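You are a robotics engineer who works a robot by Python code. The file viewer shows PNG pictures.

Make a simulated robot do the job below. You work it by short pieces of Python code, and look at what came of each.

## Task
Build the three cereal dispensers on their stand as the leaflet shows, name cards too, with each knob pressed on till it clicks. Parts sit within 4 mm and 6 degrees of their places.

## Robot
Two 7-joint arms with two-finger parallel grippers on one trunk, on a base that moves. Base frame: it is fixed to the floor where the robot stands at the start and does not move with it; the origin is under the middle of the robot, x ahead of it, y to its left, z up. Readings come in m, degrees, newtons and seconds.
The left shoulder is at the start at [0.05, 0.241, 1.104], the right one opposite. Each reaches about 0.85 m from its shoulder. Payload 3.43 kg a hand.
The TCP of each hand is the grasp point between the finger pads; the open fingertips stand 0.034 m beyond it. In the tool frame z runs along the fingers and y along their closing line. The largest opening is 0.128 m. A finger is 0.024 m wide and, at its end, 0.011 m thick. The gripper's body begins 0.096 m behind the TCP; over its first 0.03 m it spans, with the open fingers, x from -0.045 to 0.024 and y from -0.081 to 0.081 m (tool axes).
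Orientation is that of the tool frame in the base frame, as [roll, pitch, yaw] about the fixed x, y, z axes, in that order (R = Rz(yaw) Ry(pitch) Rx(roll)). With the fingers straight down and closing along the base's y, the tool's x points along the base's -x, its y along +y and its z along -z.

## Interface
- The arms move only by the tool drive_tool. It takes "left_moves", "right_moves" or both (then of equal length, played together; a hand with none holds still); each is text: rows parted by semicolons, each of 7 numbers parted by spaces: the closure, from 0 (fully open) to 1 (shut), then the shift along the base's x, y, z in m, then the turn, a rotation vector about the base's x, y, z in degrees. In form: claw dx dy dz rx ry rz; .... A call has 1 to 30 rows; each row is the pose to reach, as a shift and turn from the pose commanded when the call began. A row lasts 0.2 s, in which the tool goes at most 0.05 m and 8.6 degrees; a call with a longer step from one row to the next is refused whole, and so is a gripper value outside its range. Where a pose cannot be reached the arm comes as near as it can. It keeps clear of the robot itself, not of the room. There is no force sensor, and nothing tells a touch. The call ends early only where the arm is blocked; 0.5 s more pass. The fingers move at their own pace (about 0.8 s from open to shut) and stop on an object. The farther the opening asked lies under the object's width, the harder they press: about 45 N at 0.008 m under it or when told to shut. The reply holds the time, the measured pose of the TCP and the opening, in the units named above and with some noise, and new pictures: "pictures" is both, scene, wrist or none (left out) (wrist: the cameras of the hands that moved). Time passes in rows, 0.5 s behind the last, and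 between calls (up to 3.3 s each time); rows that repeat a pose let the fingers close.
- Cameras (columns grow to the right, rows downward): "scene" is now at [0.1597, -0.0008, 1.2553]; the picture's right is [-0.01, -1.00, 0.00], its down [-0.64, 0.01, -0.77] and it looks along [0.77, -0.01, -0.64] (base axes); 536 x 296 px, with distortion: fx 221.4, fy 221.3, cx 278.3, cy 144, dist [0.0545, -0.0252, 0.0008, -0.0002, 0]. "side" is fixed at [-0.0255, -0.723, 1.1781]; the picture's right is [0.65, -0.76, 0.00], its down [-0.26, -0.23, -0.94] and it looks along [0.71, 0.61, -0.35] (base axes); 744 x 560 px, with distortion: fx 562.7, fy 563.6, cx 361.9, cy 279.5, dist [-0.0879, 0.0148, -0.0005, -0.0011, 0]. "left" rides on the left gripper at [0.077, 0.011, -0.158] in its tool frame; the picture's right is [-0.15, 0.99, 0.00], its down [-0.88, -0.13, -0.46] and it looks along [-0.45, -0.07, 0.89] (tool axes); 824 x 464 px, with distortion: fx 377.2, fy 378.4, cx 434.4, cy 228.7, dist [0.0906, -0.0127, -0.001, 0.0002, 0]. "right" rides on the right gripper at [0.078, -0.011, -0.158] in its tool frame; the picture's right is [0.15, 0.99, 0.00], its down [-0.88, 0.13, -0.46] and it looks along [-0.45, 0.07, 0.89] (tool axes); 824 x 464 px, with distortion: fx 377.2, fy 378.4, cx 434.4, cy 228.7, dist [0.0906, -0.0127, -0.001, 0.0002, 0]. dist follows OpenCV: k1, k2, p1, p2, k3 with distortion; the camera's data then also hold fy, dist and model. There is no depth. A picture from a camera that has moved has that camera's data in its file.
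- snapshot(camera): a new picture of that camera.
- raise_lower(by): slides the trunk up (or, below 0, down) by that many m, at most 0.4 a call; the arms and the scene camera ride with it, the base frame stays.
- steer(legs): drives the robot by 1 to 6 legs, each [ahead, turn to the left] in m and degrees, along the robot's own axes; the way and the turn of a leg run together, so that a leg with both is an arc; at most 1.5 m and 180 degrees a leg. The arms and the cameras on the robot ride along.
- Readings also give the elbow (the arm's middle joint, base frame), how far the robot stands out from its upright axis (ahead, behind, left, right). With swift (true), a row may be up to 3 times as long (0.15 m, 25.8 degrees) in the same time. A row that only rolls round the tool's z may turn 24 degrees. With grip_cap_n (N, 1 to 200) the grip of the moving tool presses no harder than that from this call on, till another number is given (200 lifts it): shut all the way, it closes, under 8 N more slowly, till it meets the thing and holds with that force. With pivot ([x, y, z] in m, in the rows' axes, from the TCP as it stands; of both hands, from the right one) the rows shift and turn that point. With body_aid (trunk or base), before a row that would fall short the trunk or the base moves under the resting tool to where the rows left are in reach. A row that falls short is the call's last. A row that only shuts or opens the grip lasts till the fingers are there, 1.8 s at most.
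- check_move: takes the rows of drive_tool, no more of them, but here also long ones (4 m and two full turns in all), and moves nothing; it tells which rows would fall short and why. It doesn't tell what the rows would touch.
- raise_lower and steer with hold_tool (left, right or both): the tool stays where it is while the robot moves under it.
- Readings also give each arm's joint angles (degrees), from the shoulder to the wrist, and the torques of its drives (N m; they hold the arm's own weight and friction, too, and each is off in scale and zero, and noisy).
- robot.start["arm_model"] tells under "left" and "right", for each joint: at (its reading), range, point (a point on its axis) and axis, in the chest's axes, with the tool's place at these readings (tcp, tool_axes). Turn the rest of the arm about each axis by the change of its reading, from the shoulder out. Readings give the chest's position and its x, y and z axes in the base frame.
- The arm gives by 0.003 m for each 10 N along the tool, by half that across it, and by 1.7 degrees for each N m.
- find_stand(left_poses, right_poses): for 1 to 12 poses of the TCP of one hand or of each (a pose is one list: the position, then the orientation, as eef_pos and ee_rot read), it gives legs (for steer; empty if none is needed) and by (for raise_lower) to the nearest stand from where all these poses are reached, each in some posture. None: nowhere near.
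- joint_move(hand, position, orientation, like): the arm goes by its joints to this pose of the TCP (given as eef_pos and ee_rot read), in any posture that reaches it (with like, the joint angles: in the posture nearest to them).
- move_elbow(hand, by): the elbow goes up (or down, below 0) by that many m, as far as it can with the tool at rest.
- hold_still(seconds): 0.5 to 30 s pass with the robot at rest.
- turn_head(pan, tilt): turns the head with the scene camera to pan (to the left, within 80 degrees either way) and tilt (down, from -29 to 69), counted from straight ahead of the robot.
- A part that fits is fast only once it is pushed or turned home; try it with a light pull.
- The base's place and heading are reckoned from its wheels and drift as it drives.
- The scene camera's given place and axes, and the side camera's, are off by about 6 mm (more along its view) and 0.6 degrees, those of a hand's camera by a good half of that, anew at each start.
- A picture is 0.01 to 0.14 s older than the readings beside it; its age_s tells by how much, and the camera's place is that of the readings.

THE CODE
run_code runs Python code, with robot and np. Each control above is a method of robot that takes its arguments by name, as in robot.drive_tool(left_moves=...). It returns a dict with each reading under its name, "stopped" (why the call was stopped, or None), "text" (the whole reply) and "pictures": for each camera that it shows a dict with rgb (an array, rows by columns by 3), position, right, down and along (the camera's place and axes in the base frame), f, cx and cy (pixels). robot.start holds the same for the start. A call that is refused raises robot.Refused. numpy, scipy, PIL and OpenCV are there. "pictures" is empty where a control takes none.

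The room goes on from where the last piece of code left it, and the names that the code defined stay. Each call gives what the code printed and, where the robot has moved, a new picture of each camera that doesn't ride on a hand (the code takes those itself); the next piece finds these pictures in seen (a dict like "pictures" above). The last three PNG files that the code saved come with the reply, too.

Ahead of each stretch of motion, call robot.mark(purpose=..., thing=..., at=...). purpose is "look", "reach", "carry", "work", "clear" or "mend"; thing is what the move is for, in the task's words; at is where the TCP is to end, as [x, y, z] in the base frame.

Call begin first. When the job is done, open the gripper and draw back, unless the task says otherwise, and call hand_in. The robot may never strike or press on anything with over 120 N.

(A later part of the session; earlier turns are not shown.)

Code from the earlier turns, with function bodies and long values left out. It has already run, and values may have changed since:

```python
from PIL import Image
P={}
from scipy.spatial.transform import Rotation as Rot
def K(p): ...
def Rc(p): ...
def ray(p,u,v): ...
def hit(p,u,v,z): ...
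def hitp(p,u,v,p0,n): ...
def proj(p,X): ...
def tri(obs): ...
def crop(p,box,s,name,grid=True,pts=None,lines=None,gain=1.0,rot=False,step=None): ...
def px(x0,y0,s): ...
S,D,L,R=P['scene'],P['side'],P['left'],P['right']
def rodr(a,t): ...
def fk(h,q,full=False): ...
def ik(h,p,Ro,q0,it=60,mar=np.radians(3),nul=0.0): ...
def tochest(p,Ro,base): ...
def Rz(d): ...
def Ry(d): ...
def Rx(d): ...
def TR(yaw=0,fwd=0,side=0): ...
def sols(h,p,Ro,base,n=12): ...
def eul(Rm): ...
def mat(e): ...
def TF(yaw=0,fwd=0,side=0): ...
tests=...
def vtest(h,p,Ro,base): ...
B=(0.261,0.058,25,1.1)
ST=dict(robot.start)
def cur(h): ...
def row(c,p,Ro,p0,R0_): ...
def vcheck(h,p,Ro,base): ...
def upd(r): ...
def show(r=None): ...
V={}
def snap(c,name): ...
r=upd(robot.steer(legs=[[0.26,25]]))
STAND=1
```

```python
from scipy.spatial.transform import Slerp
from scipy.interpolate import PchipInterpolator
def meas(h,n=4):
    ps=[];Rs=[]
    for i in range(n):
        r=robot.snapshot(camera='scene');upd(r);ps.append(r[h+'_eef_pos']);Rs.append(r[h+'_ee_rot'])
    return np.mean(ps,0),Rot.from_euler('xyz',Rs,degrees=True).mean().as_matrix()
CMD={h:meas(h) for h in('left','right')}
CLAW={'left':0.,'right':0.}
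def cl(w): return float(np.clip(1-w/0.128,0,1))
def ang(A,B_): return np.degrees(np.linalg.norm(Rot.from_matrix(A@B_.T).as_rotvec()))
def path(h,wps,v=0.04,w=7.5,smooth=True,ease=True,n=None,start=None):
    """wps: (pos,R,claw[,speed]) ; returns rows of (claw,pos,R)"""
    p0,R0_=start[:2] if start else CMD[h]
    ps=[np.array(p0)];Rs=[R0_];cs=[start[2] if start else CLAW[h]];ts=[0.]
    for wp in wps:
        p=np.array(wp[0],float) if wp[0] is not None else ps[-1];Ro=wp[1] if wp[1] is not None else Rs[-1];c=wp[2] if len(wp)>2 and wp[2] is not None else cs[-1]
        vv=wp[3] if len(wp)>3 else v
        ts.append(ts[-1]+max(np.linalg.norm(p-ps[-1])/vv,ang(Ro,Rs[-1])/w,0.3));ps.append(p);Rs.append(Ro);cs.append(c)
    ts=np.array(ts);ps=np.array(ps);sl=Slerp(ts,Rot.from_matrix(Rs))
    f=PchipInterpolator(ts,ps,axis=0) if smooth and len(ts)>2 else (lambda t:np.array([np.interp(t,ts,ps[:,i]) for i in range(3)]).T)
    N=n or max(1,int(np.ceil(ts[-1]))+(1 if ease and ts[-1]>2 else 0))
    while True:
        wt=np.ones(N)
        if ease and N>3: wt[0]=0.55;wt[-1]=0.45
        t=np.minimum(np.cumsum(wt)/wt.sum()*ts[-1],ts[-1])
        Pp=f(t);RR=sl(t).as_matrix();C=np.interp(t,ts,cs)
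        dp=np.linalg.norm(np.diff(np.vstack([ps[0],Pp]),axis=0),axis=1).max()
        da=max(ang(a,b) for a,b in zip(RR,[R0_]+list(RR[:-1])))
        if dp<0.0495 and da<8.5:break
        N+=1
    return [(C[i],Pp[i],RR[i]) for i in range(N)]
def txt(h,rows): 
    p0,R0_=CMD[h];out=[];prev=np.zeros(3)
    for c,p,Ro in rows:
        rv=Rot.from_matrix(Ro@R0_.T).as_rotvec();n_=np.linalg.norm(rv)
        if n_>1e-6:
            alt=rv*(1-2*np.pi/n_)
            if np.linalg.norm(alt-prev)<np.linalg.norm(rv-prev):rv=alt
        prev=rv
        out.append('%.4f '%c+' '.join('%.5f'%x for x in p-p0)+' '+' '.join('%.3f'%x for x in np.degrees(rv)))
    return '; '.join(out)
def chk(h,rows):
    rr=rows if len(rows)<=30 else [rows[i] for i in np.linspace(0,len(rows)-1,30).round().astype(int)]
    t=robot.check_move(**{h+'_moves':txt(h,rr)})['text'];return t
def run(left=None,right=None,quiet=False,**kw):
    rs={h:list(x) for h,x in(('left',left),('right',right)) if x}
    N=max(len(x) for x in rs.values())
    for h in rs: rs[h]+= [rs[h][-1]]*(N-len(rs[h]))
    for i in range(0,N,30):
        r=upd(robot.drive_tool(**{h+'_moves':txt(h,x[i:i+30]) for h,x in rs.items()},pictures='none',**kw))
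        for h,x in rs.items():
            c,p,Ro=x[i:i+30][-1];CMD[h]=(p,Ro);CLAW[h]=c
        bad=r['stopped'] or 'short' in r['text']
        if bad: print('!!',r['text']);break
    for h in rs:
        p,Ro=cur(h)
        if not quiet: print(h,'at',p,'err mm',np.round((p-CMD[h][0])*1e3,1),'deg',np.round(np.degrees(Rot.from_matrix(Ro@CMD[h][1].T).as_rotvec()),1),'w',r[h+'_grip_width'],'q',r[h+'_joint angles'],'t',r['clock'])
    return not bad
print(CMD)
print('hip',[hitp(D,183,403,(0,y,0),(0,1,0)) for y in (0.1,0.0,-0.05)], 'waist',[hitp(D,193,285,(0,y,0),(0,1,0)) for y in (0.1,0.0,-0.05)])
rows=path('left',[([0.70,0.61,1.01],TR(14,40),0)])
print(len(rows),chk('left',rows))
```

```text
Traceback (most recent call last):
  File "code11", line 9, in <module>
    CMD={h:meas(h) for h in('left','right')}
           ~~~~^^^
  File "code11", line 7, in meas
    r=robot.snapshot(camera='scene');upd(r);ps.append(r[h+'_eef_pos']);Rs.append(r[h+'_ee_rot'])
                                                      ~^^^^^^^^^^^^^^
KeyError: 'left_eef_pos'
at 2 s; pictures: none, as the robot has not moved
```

```python
print(robot.snapshot(camera='scene').keys())
CMD={h:cur(h) for h in('left','right')}
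CLAW={'left':0.,'right':0.}
def cl(w): return float(np.clip(1-w/0.128,0,1))
def ang(A,B_): return np.degrees(np.linalg.norm(Rot.from_matrix(A@B_.T).as_rotvec()))
def path(h,wps,v=0.04,w=7.5,smooth=True,ease=True,n=None,start=None):
    """wps: (pos,R,claw[,speed]) ; returns rows of (claw,pos,R)"""
    p0,R0_=(start[1],start[2]) if start else CMD[h]
    ps=[np.array(p0)];Rs=[R0_];cs=[start[0] if start else CLAW[h]];ts=[0.]
    for wp in wps:
        p=np.array(wp[0],float) if wp[0] is not None else ps[-1];Ro=wp[1] if wp[1] is not None else Rs[-1];c=wp[2] if len(wp)>2 and wp[2] is not None else cs[-1]
        vv=wp[3] if len(wp)>3 else v
        ts.append(ts[-1]+max(np.linalg.norm(p-ps[-1])/vv,ang(Ro,Rs[-1])/w,0.3));ps.append(p);Rs.append(Ro);cs.append(c)
    ts=np.array(ts);ps=np.array(ps);sl=Slerp(ts,Rot.from_matrix(Rs))
    f=PchipInterpolator(ts,ps,axis=0) if smooth and len(ts)>2 else (lambda t:np.array([np.interp(t,ts,ps[:,i]) for i in range(3)]).T)
    N=n or max(1,int(np.ceil(ts[-1]))+(1 if ease and ts[-1]>2 else 0))
    while True:
        wt=np.ones(N)
        if ease and N>3: wt[0]=0.55;wt[-1]=0.45
        t=np.minimum(np.cumsum(wt)/wt.sum()*ts[-1],ts[-1])
        Pp=f(t);RR=sl(t).as_matrix();C=np.interp(t,ts,cs)
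        dp=np.linalg.norm(np.diff(np.vstack([ps[0],Pp]),axis=0),axis=1).max()
        da=max(ang(a,b) for a,b in zip(RR,[R0_]+list(RR[:-1])))
        if dp<0.0495 and da<8.5:break
        N+=1
    return [(C[i],Pp[i],RR[i]) for i in range(N)]
def txt(h,rows): 
    p0,R0_=CMD[h];out=[];prev=np.zeros(3)
    for c,p,Ro in rows:
        rv=Rot.from_matrix(Ro@R0_.T).as_rotvec();n_=np.linalg.norm(rv)
        if n_>1e-6:
            alt=rv*(1-2*np.pi/n_)
            if np.linalg.norm(alt-prev)<np.linalg.norm(rv-prev):rv=alt
        prev=rv
        out.append('%.4f '%c+' '.join('%.5f'%x for x in p-p0)+' '+' '.join('%.3f'%x for x in np.degrees(rv)))
    return '; '.join(out)
def chk(h,rows):
    rr=rows if len(rows)<=30 else [rows[i] for i in np.linspace(0,len(rows)-1,30).round().astype(int)]
    t=robot.check_move(**{h+'_moves':txt(h,rr)})['text'];return t
def run(left=None,right=None,quiet=False,**kw):
    rs={h:list(x) for h,x in(('left',left),('right',right)) if x}
    N=max(len(x) for x in rs.values())
    for h in rs: rs[h]+= [rs[h][-1]]*(N-len(rs[h]))
    for i in range(0,N,30):
        r=upd(robot.drive_tool(**{h+'_moves':txt(h,x[i:i+30]) for h,x in rs.items()},pictures='none',**kw))
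        for h,x in rs.items():
            c,p,Ro=x[i:i+30][-1];CMD[h]=(p,Ro);CLAW[h]=c
        bad=r['stopped'] or 'short' in r['text']
        if bad: print('!!',r['text']);break
    for h in rs:
        p,Ro=cur(h)
        if not quiet: print(h,'at',p,'err mm',np.round((p-CMD[h][0])*1e3,1),'deg',np.round(np.degrees(Rot.from_matrix(Ro@CMD[h][1].T).as_rotvec()),1),'w',r[h+'_grip_width'],'q',r[h+'_joint angles'],'t',r['clock'])
    return not bad
print(CMD)
print('hip',[hitp(D,183,403,(0,y,0),(0,1,0)) for y in (0.1,0.0,-0.05)], 'waist',[hitp(D,193,285,(0,y,0),(0,1,0)) for y in (0.1,0.0,-0.05)])
rows=path('left',[([0.70,0.61,1.01],TR(14,40),0)])
print(len(rows),chk('left',rows))
```

```text
dict_keys(['stopped', 'text', 'taken', 'pictures'])
{'left': (array([0.5703, 0.363 , 1.0794]), array([[-0.9085, -0.4179,  0.0009],
       [-0.4179,  0.9085,  0.0023],
       [-0.0017,  0.0017, -1.    ]])), 'right': (array([ 0.7175, -0.0376,  1.1027]), array([[-0.9107, -0.4131,  0.0016],
       [-0.4131,  0.9107,  0.0007],
       [-0.0017,  0.    , -1.    ]]))}
hip [array([0.4265, 0.1   , 0.6102]), array([0.3716, 0.    , 0.6792]), array([ 0.3441, -0.05  ,  0.7137])] waist [array([0.476, 0.1  , 0.828]), array([0.415 , 0.    , 0.8705]), array([ 0.3846, -0.05  ,  0.8918])]
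9 every row is in reach
at 2 s; pictures: scene, side
```

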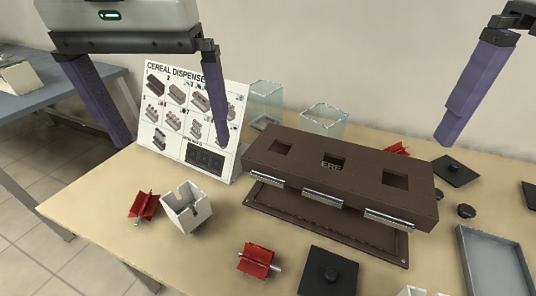

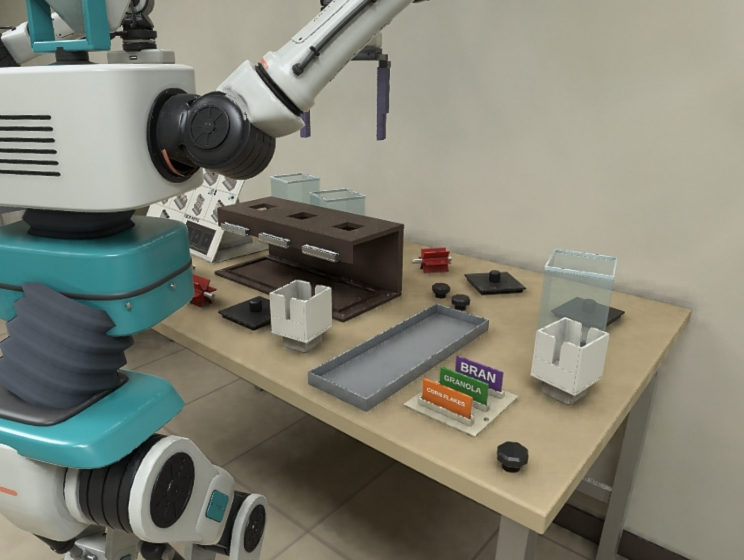

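```python
robot.mark(purpose='look',thing='leaflet',at=[0.70,0.61,1.01])
run(left=rows)
p=snap('left','L2');snap('scene','S2')
crop(p,(150,0,720,330),2.8,'a.png',grid=False,rot=True)
```

```text
left at [0.6986 0.6108 1.0106] err mm [-1.4  0.8  0.6] deg [ 0.1  0.  -0.2] w 0.1279 q [99.4, 57.8, -87.3, 90.7, -101.0, 63.7, -154.9] t 4.5
at 5 s; pictures: scene, side, L2.png, S2.png, a.png
```

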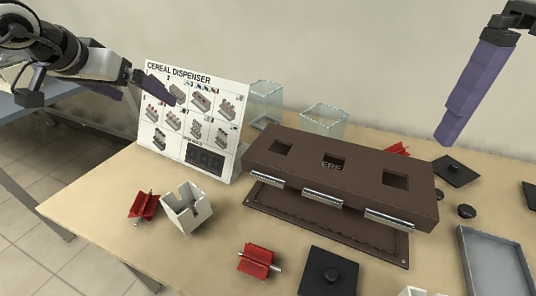

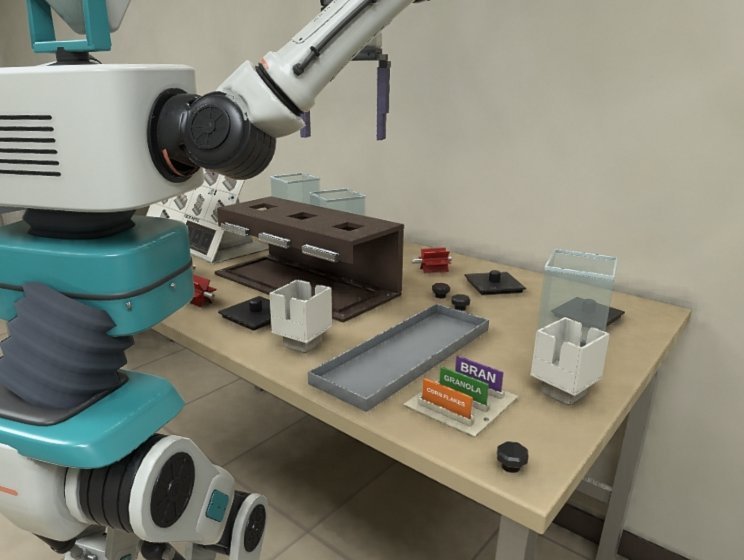

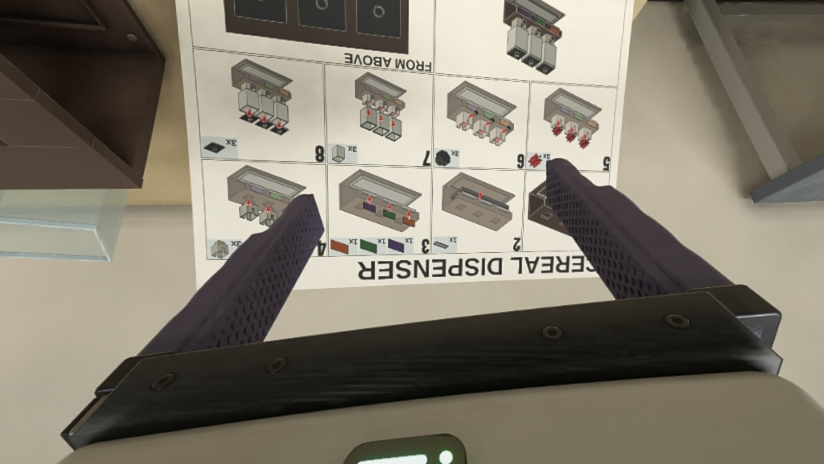

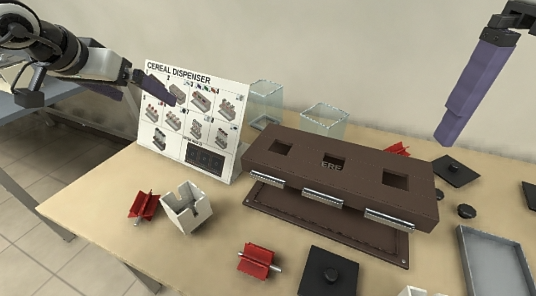

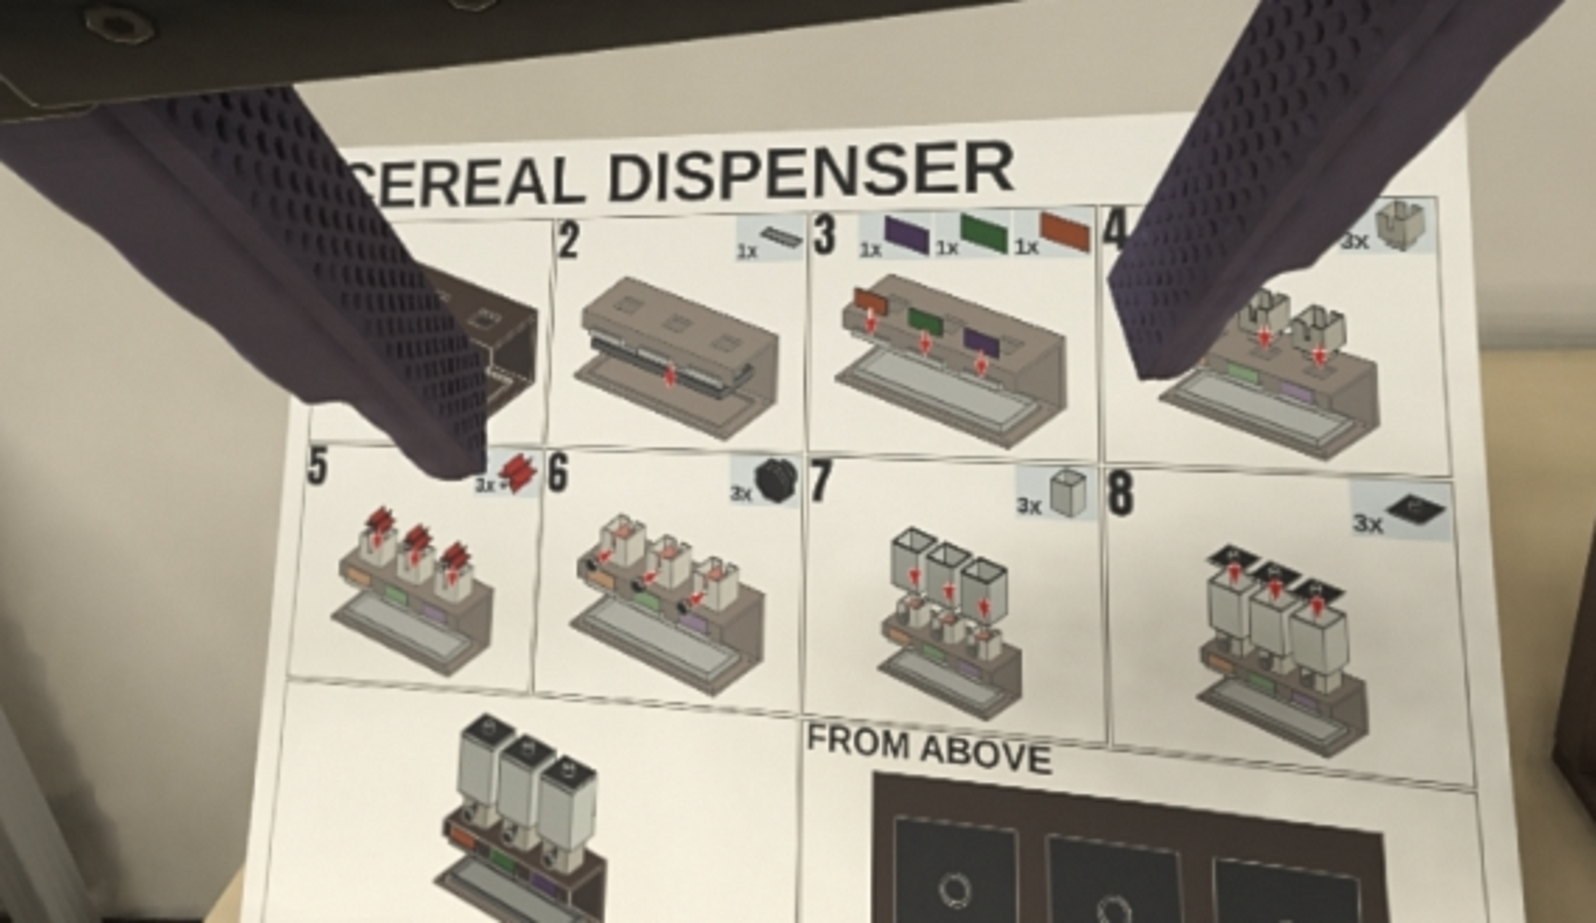

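```python
def snapn(c,name,n=6):
    a=[]
    for i in range(n):
        p=robot.snapshot(camera=c)['pictures'][c];a.append(p)
    q=dict(a[-1]);q['rgb']=np.mean([x['rgb'] for x in a[1:]],0).round().astype(np.uint8)
    for k in('position','right','down','along'): q[k]=np.mean([x[k] for x in a],0)
    V[name]=dict(q,cam=c,stand=STAND,st=dict(ST));Image.fromarray(q['rgb']).save(name+'.png')
    return V[name],a
p,a=snapn('left','L2',8)
print([x['position'] for x in a][:4],[x['along'] for x in a][:4],np.abs(a[0]['rgb'].astype(int)-a[3]['rgb']).mean())
crop(p,(320,160,535,265),7,'a.png',grid=False,rot=True)
crop(p,(425,0,625,175),7,'b.png',grid=False,rot=True)
crop(p,(195,55,435,265),6,'c.png',grid=False,rot=True)
```

```text
[array([0.5395, 0.5825, 1.0826]), array([0.5395, 0.5825, 1.0826]), array([0.5395, 0.5825, 1.0826]), array([0.5395, 0.5825, 1.0826])] [array([ 0.9077,  0.1563, -0.3895]), array([ 0.9077,  0.1563, -0.3895]), array([ 0.9077,  0.1563, -0.3895]), array([ 0.9077,  0.1563, -0.3895])] 4.121999149090503
at 5 s; pictures: a.png, b.png, c.png
```

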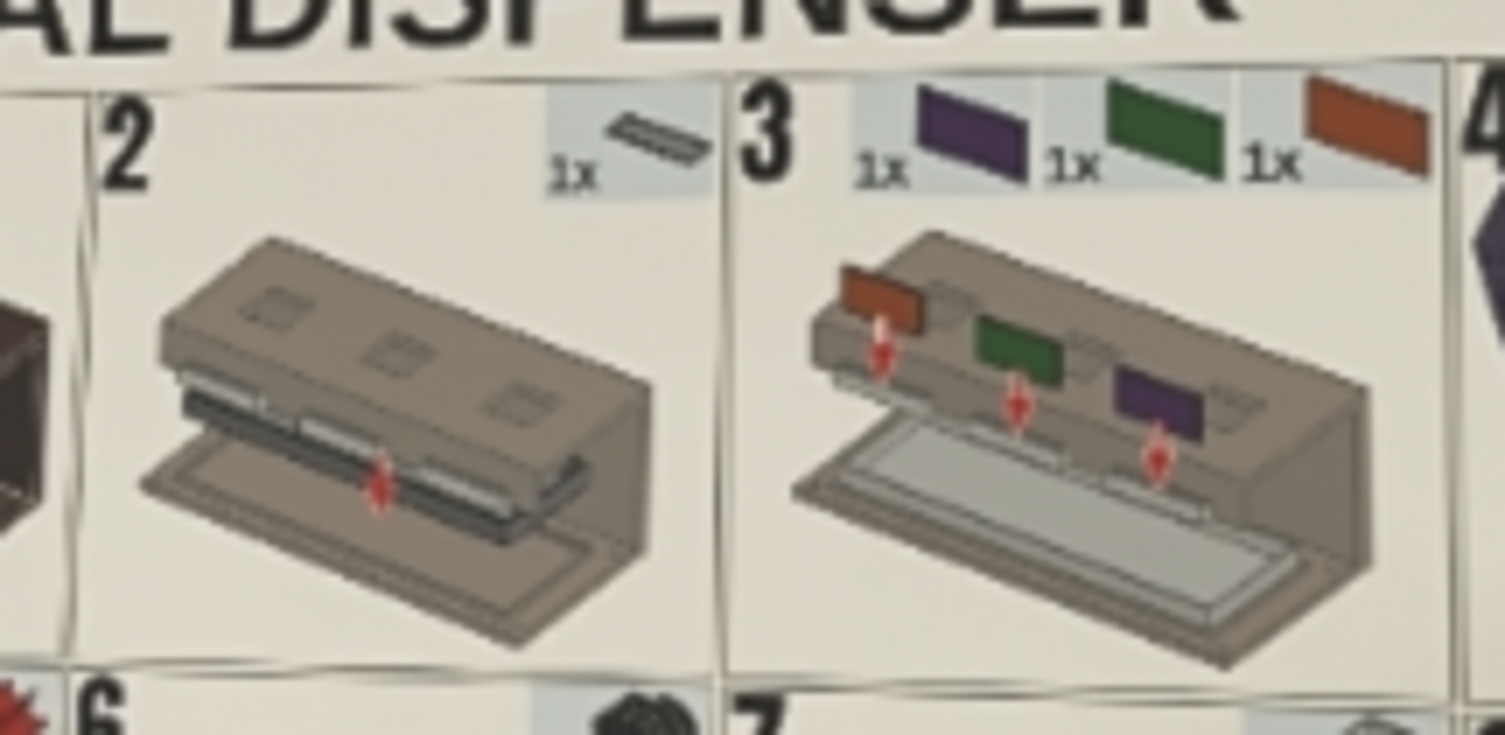

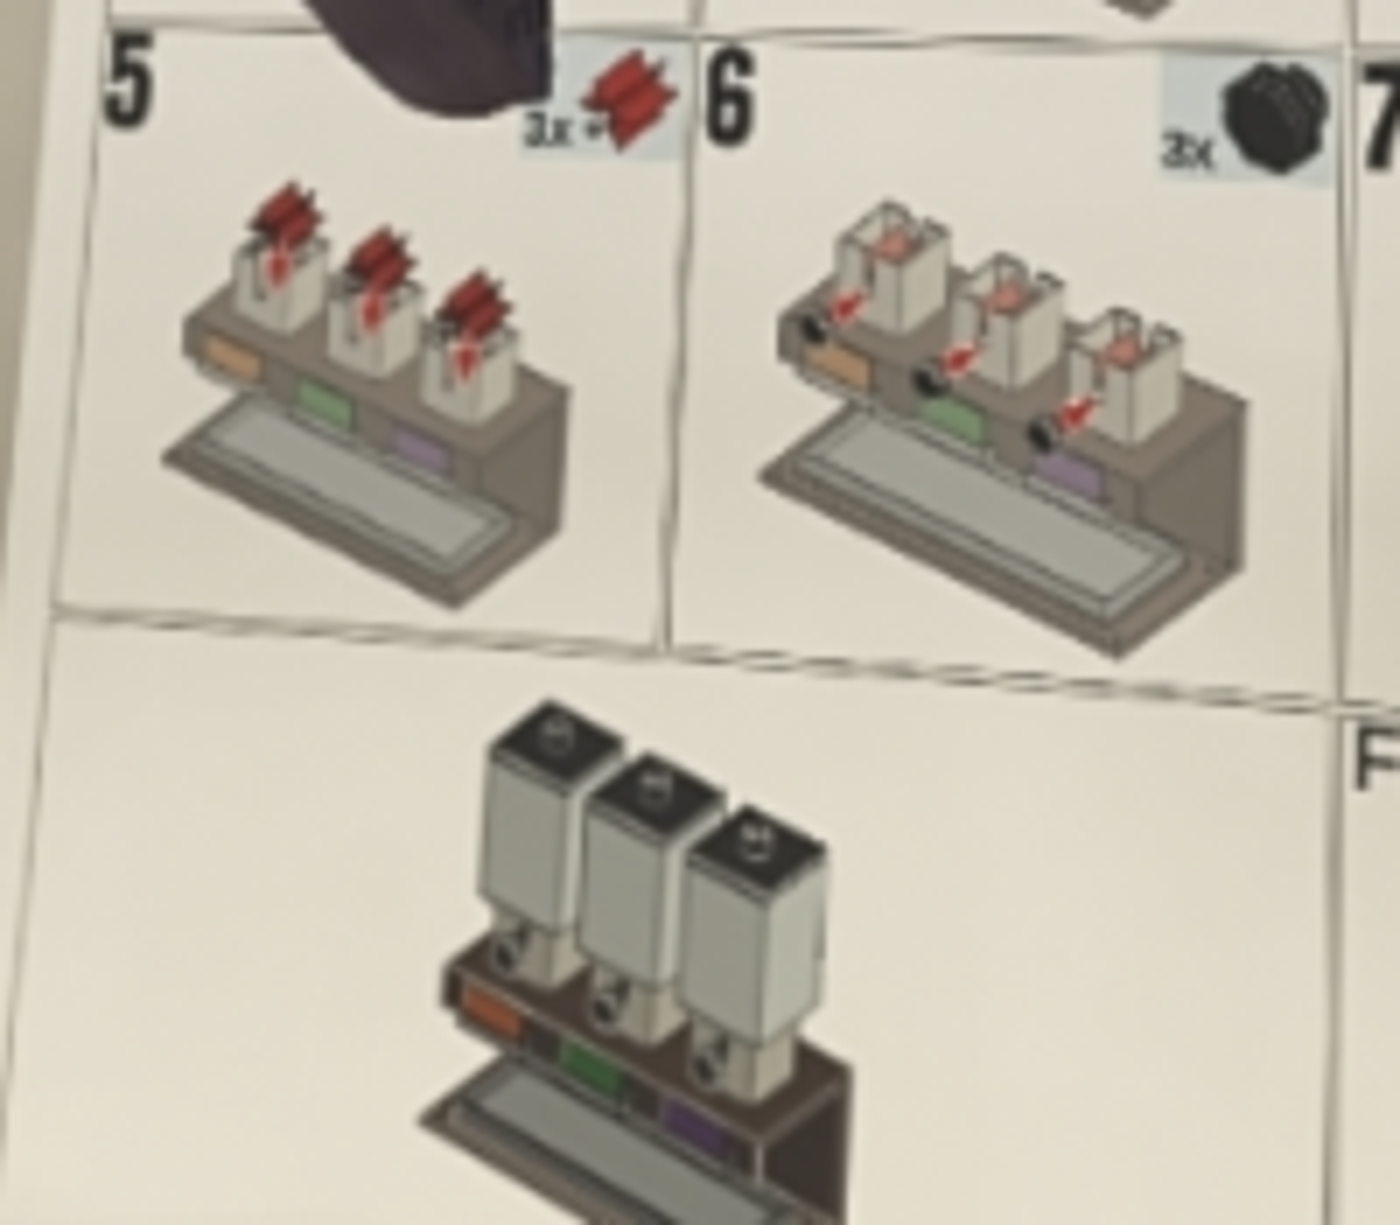

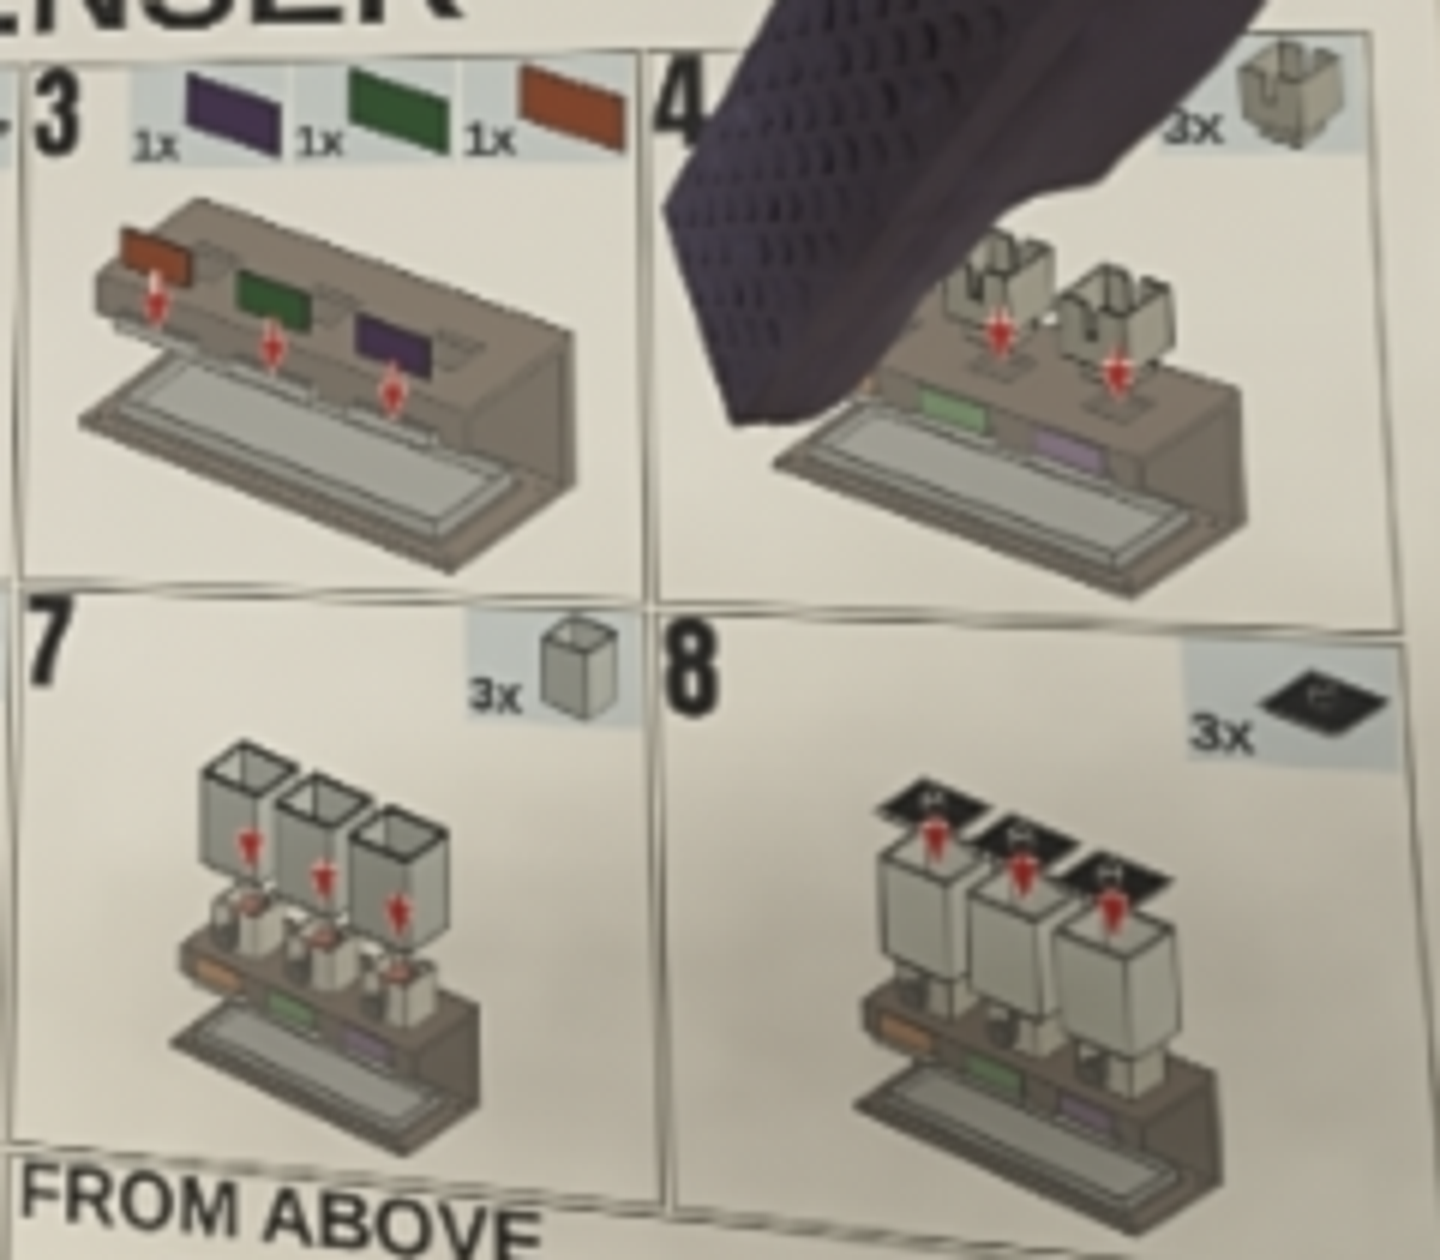

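```python
snapn('right','R1');snapn('scene','S2');snapn('side','D1')
crop(V['L1'],(0,90,220,300),6.5,'a.png',gain=1.5)
crop(V['L1'],(210,150,430,340),6.5,'b.png',gain=1.5)
crop(V['R1'],(330,70,570,320),5.5,'c.png',gain=1.5)
```

```text
at 5 s; pictures: a.png, b.png, c.png
```

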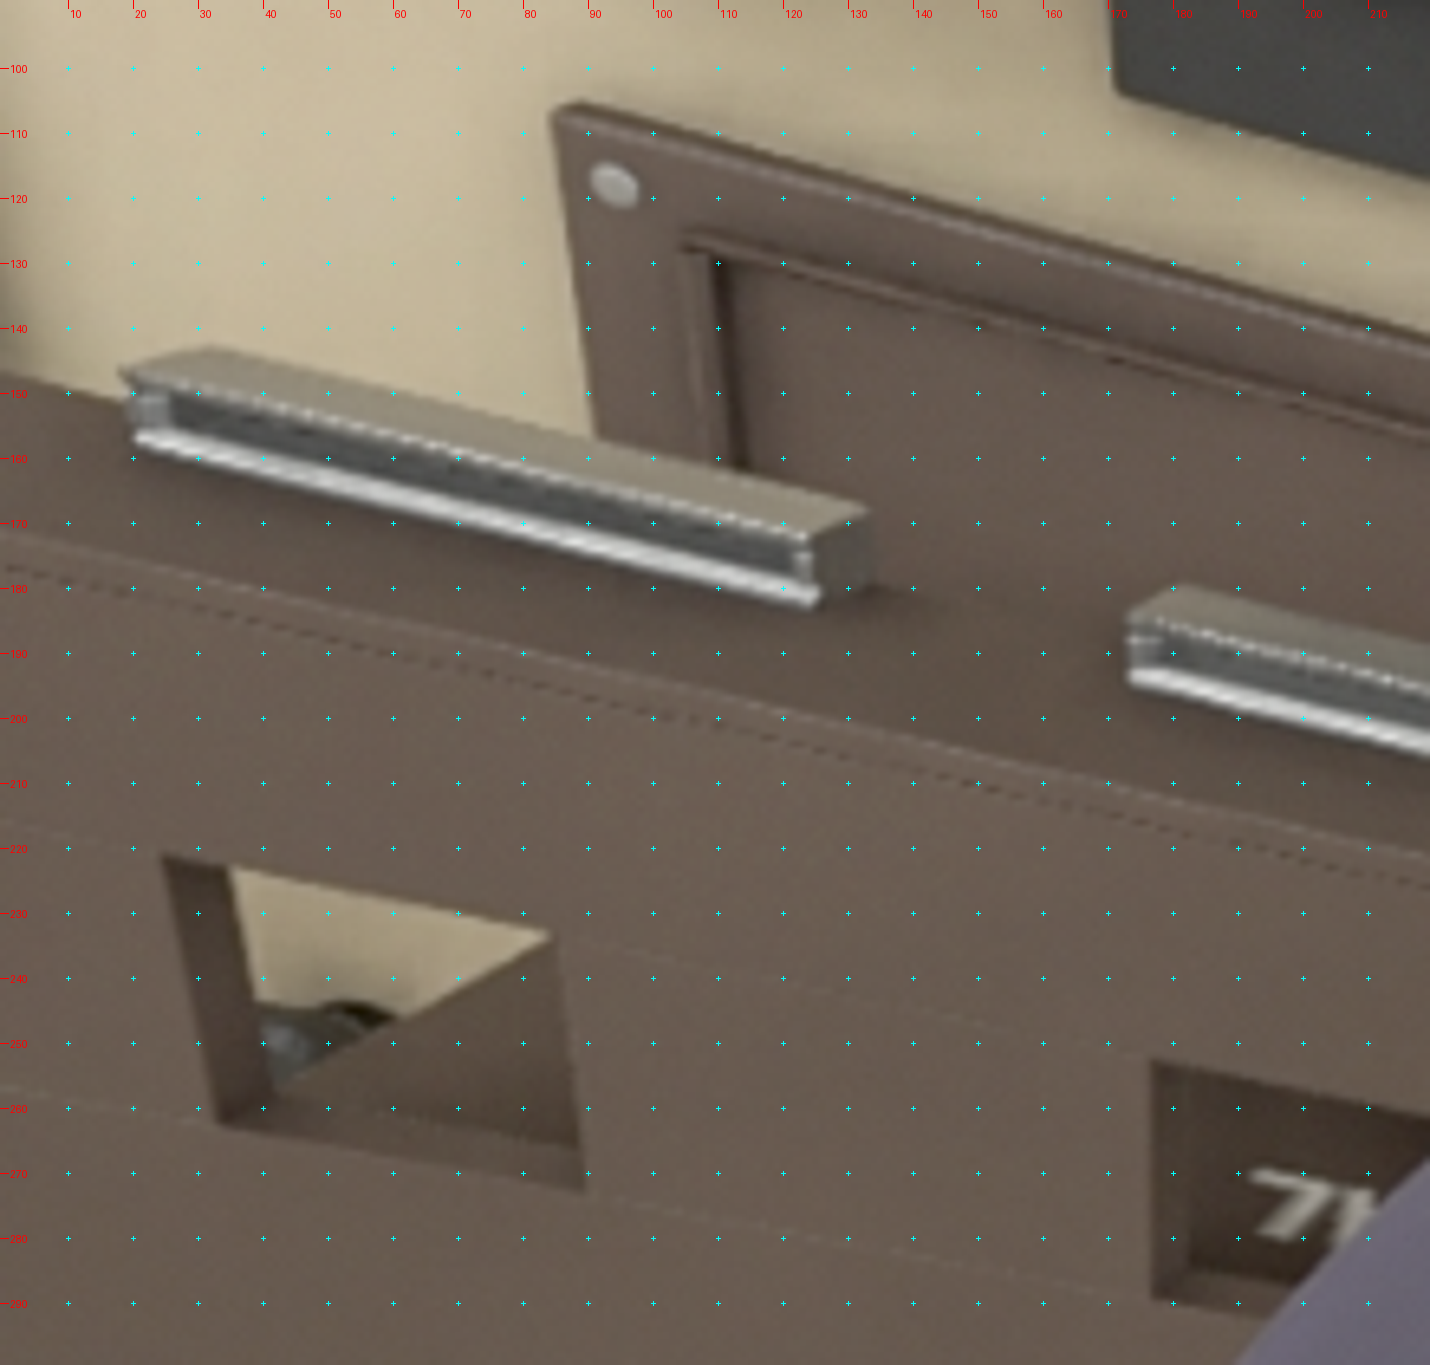

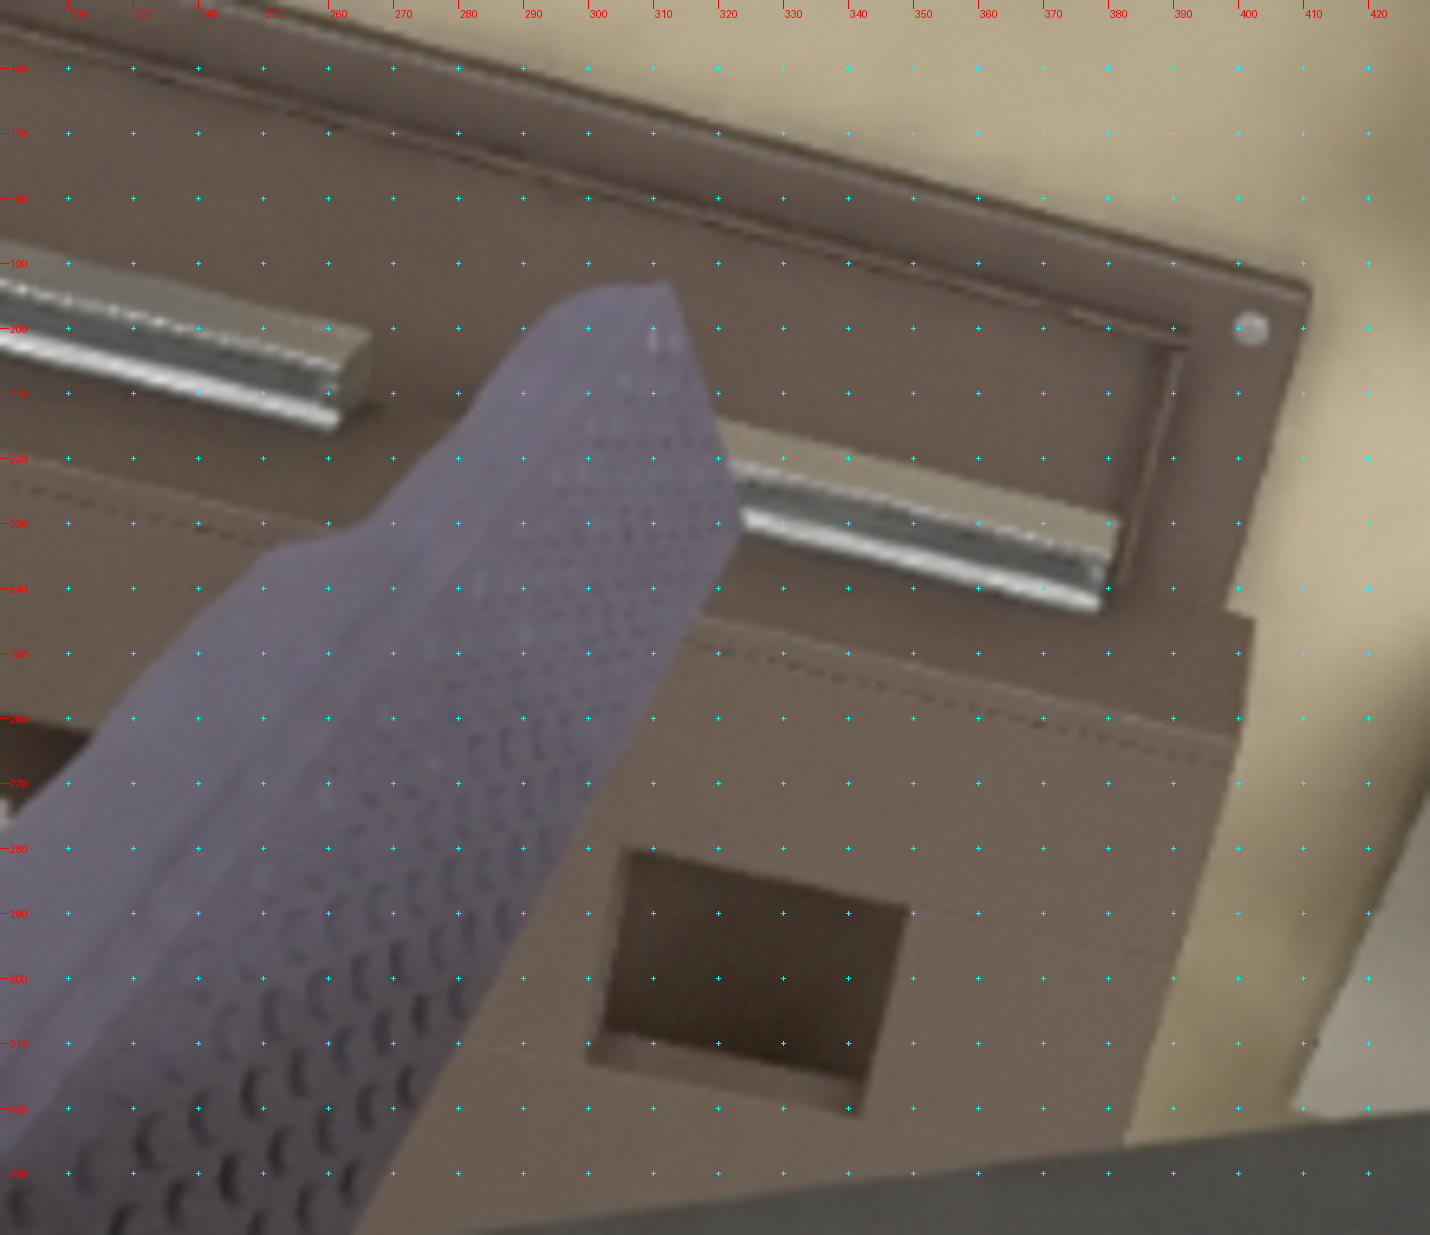

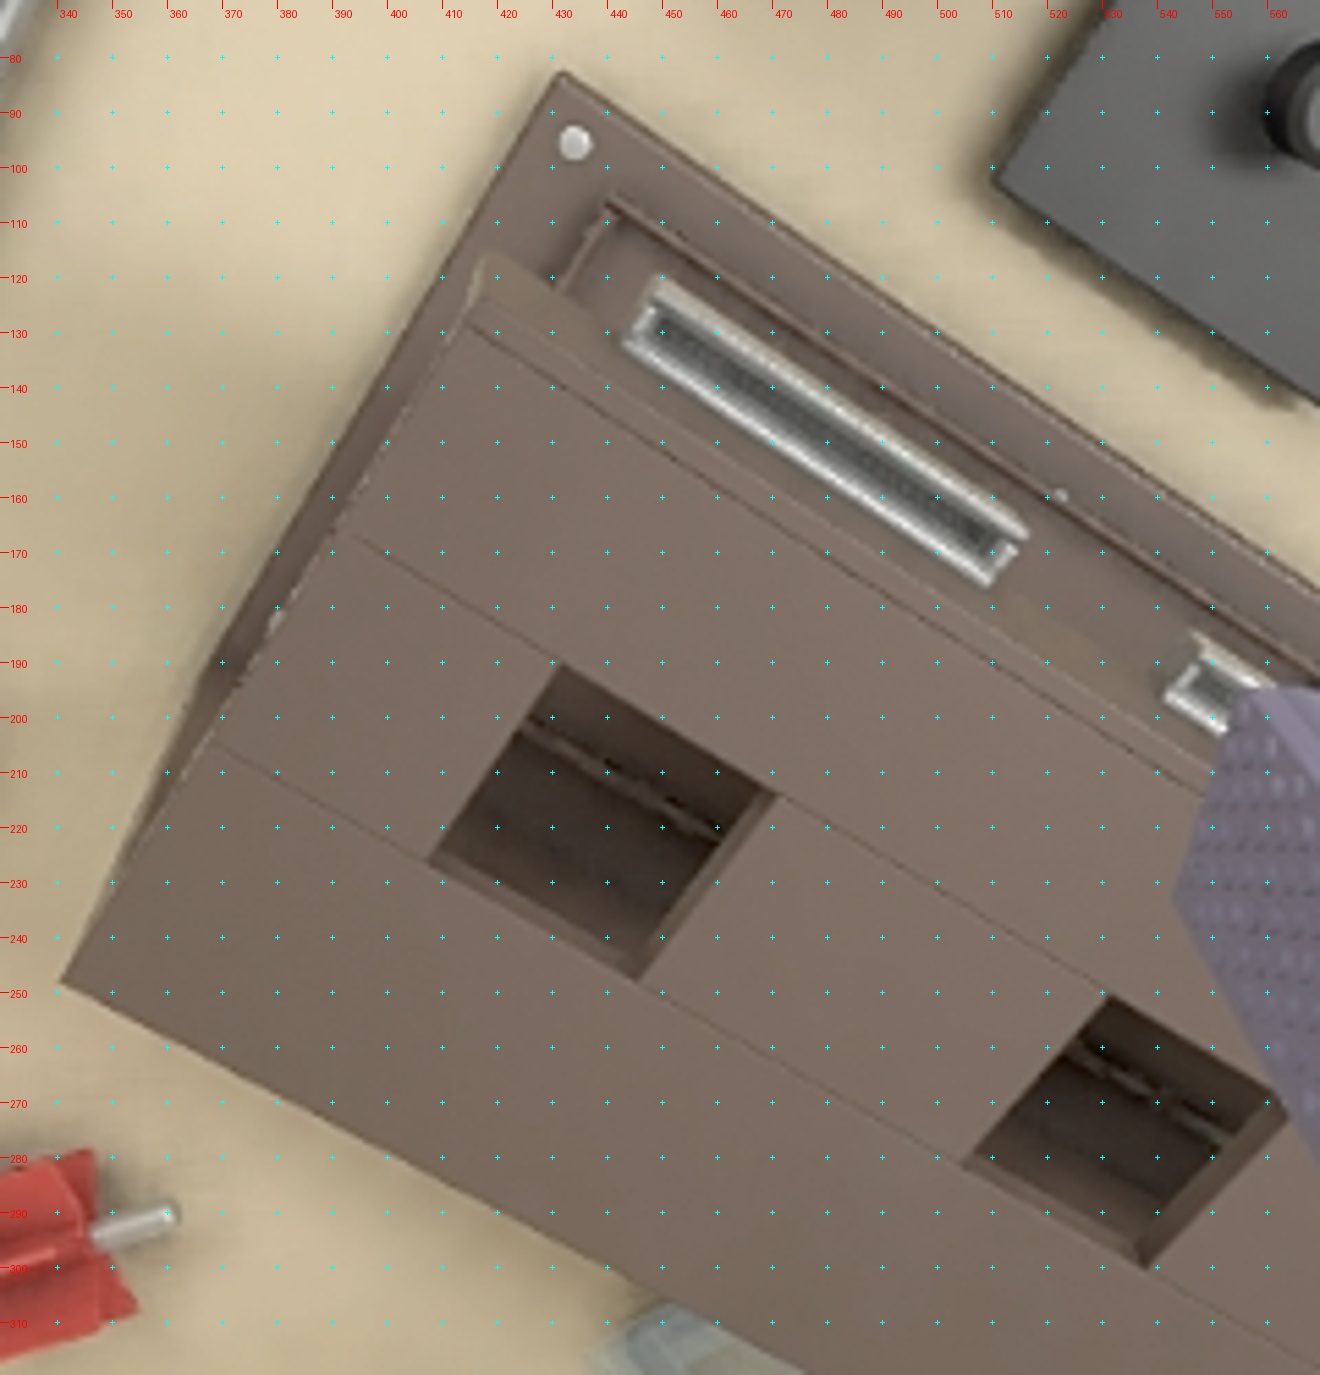

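```python
crop(V['R1'],(500,0,824,310),4.2,'a.png',gain=1.3)
crop(V['R1'],(0,0,400,340),3.6,'b.png',gain=1.3)
crop(V['L1'],(150,0,640,230),3.2,'c.png',gain=1.3)
```

```text
at 5 s; pictures: a.png, b.png, c.png
```

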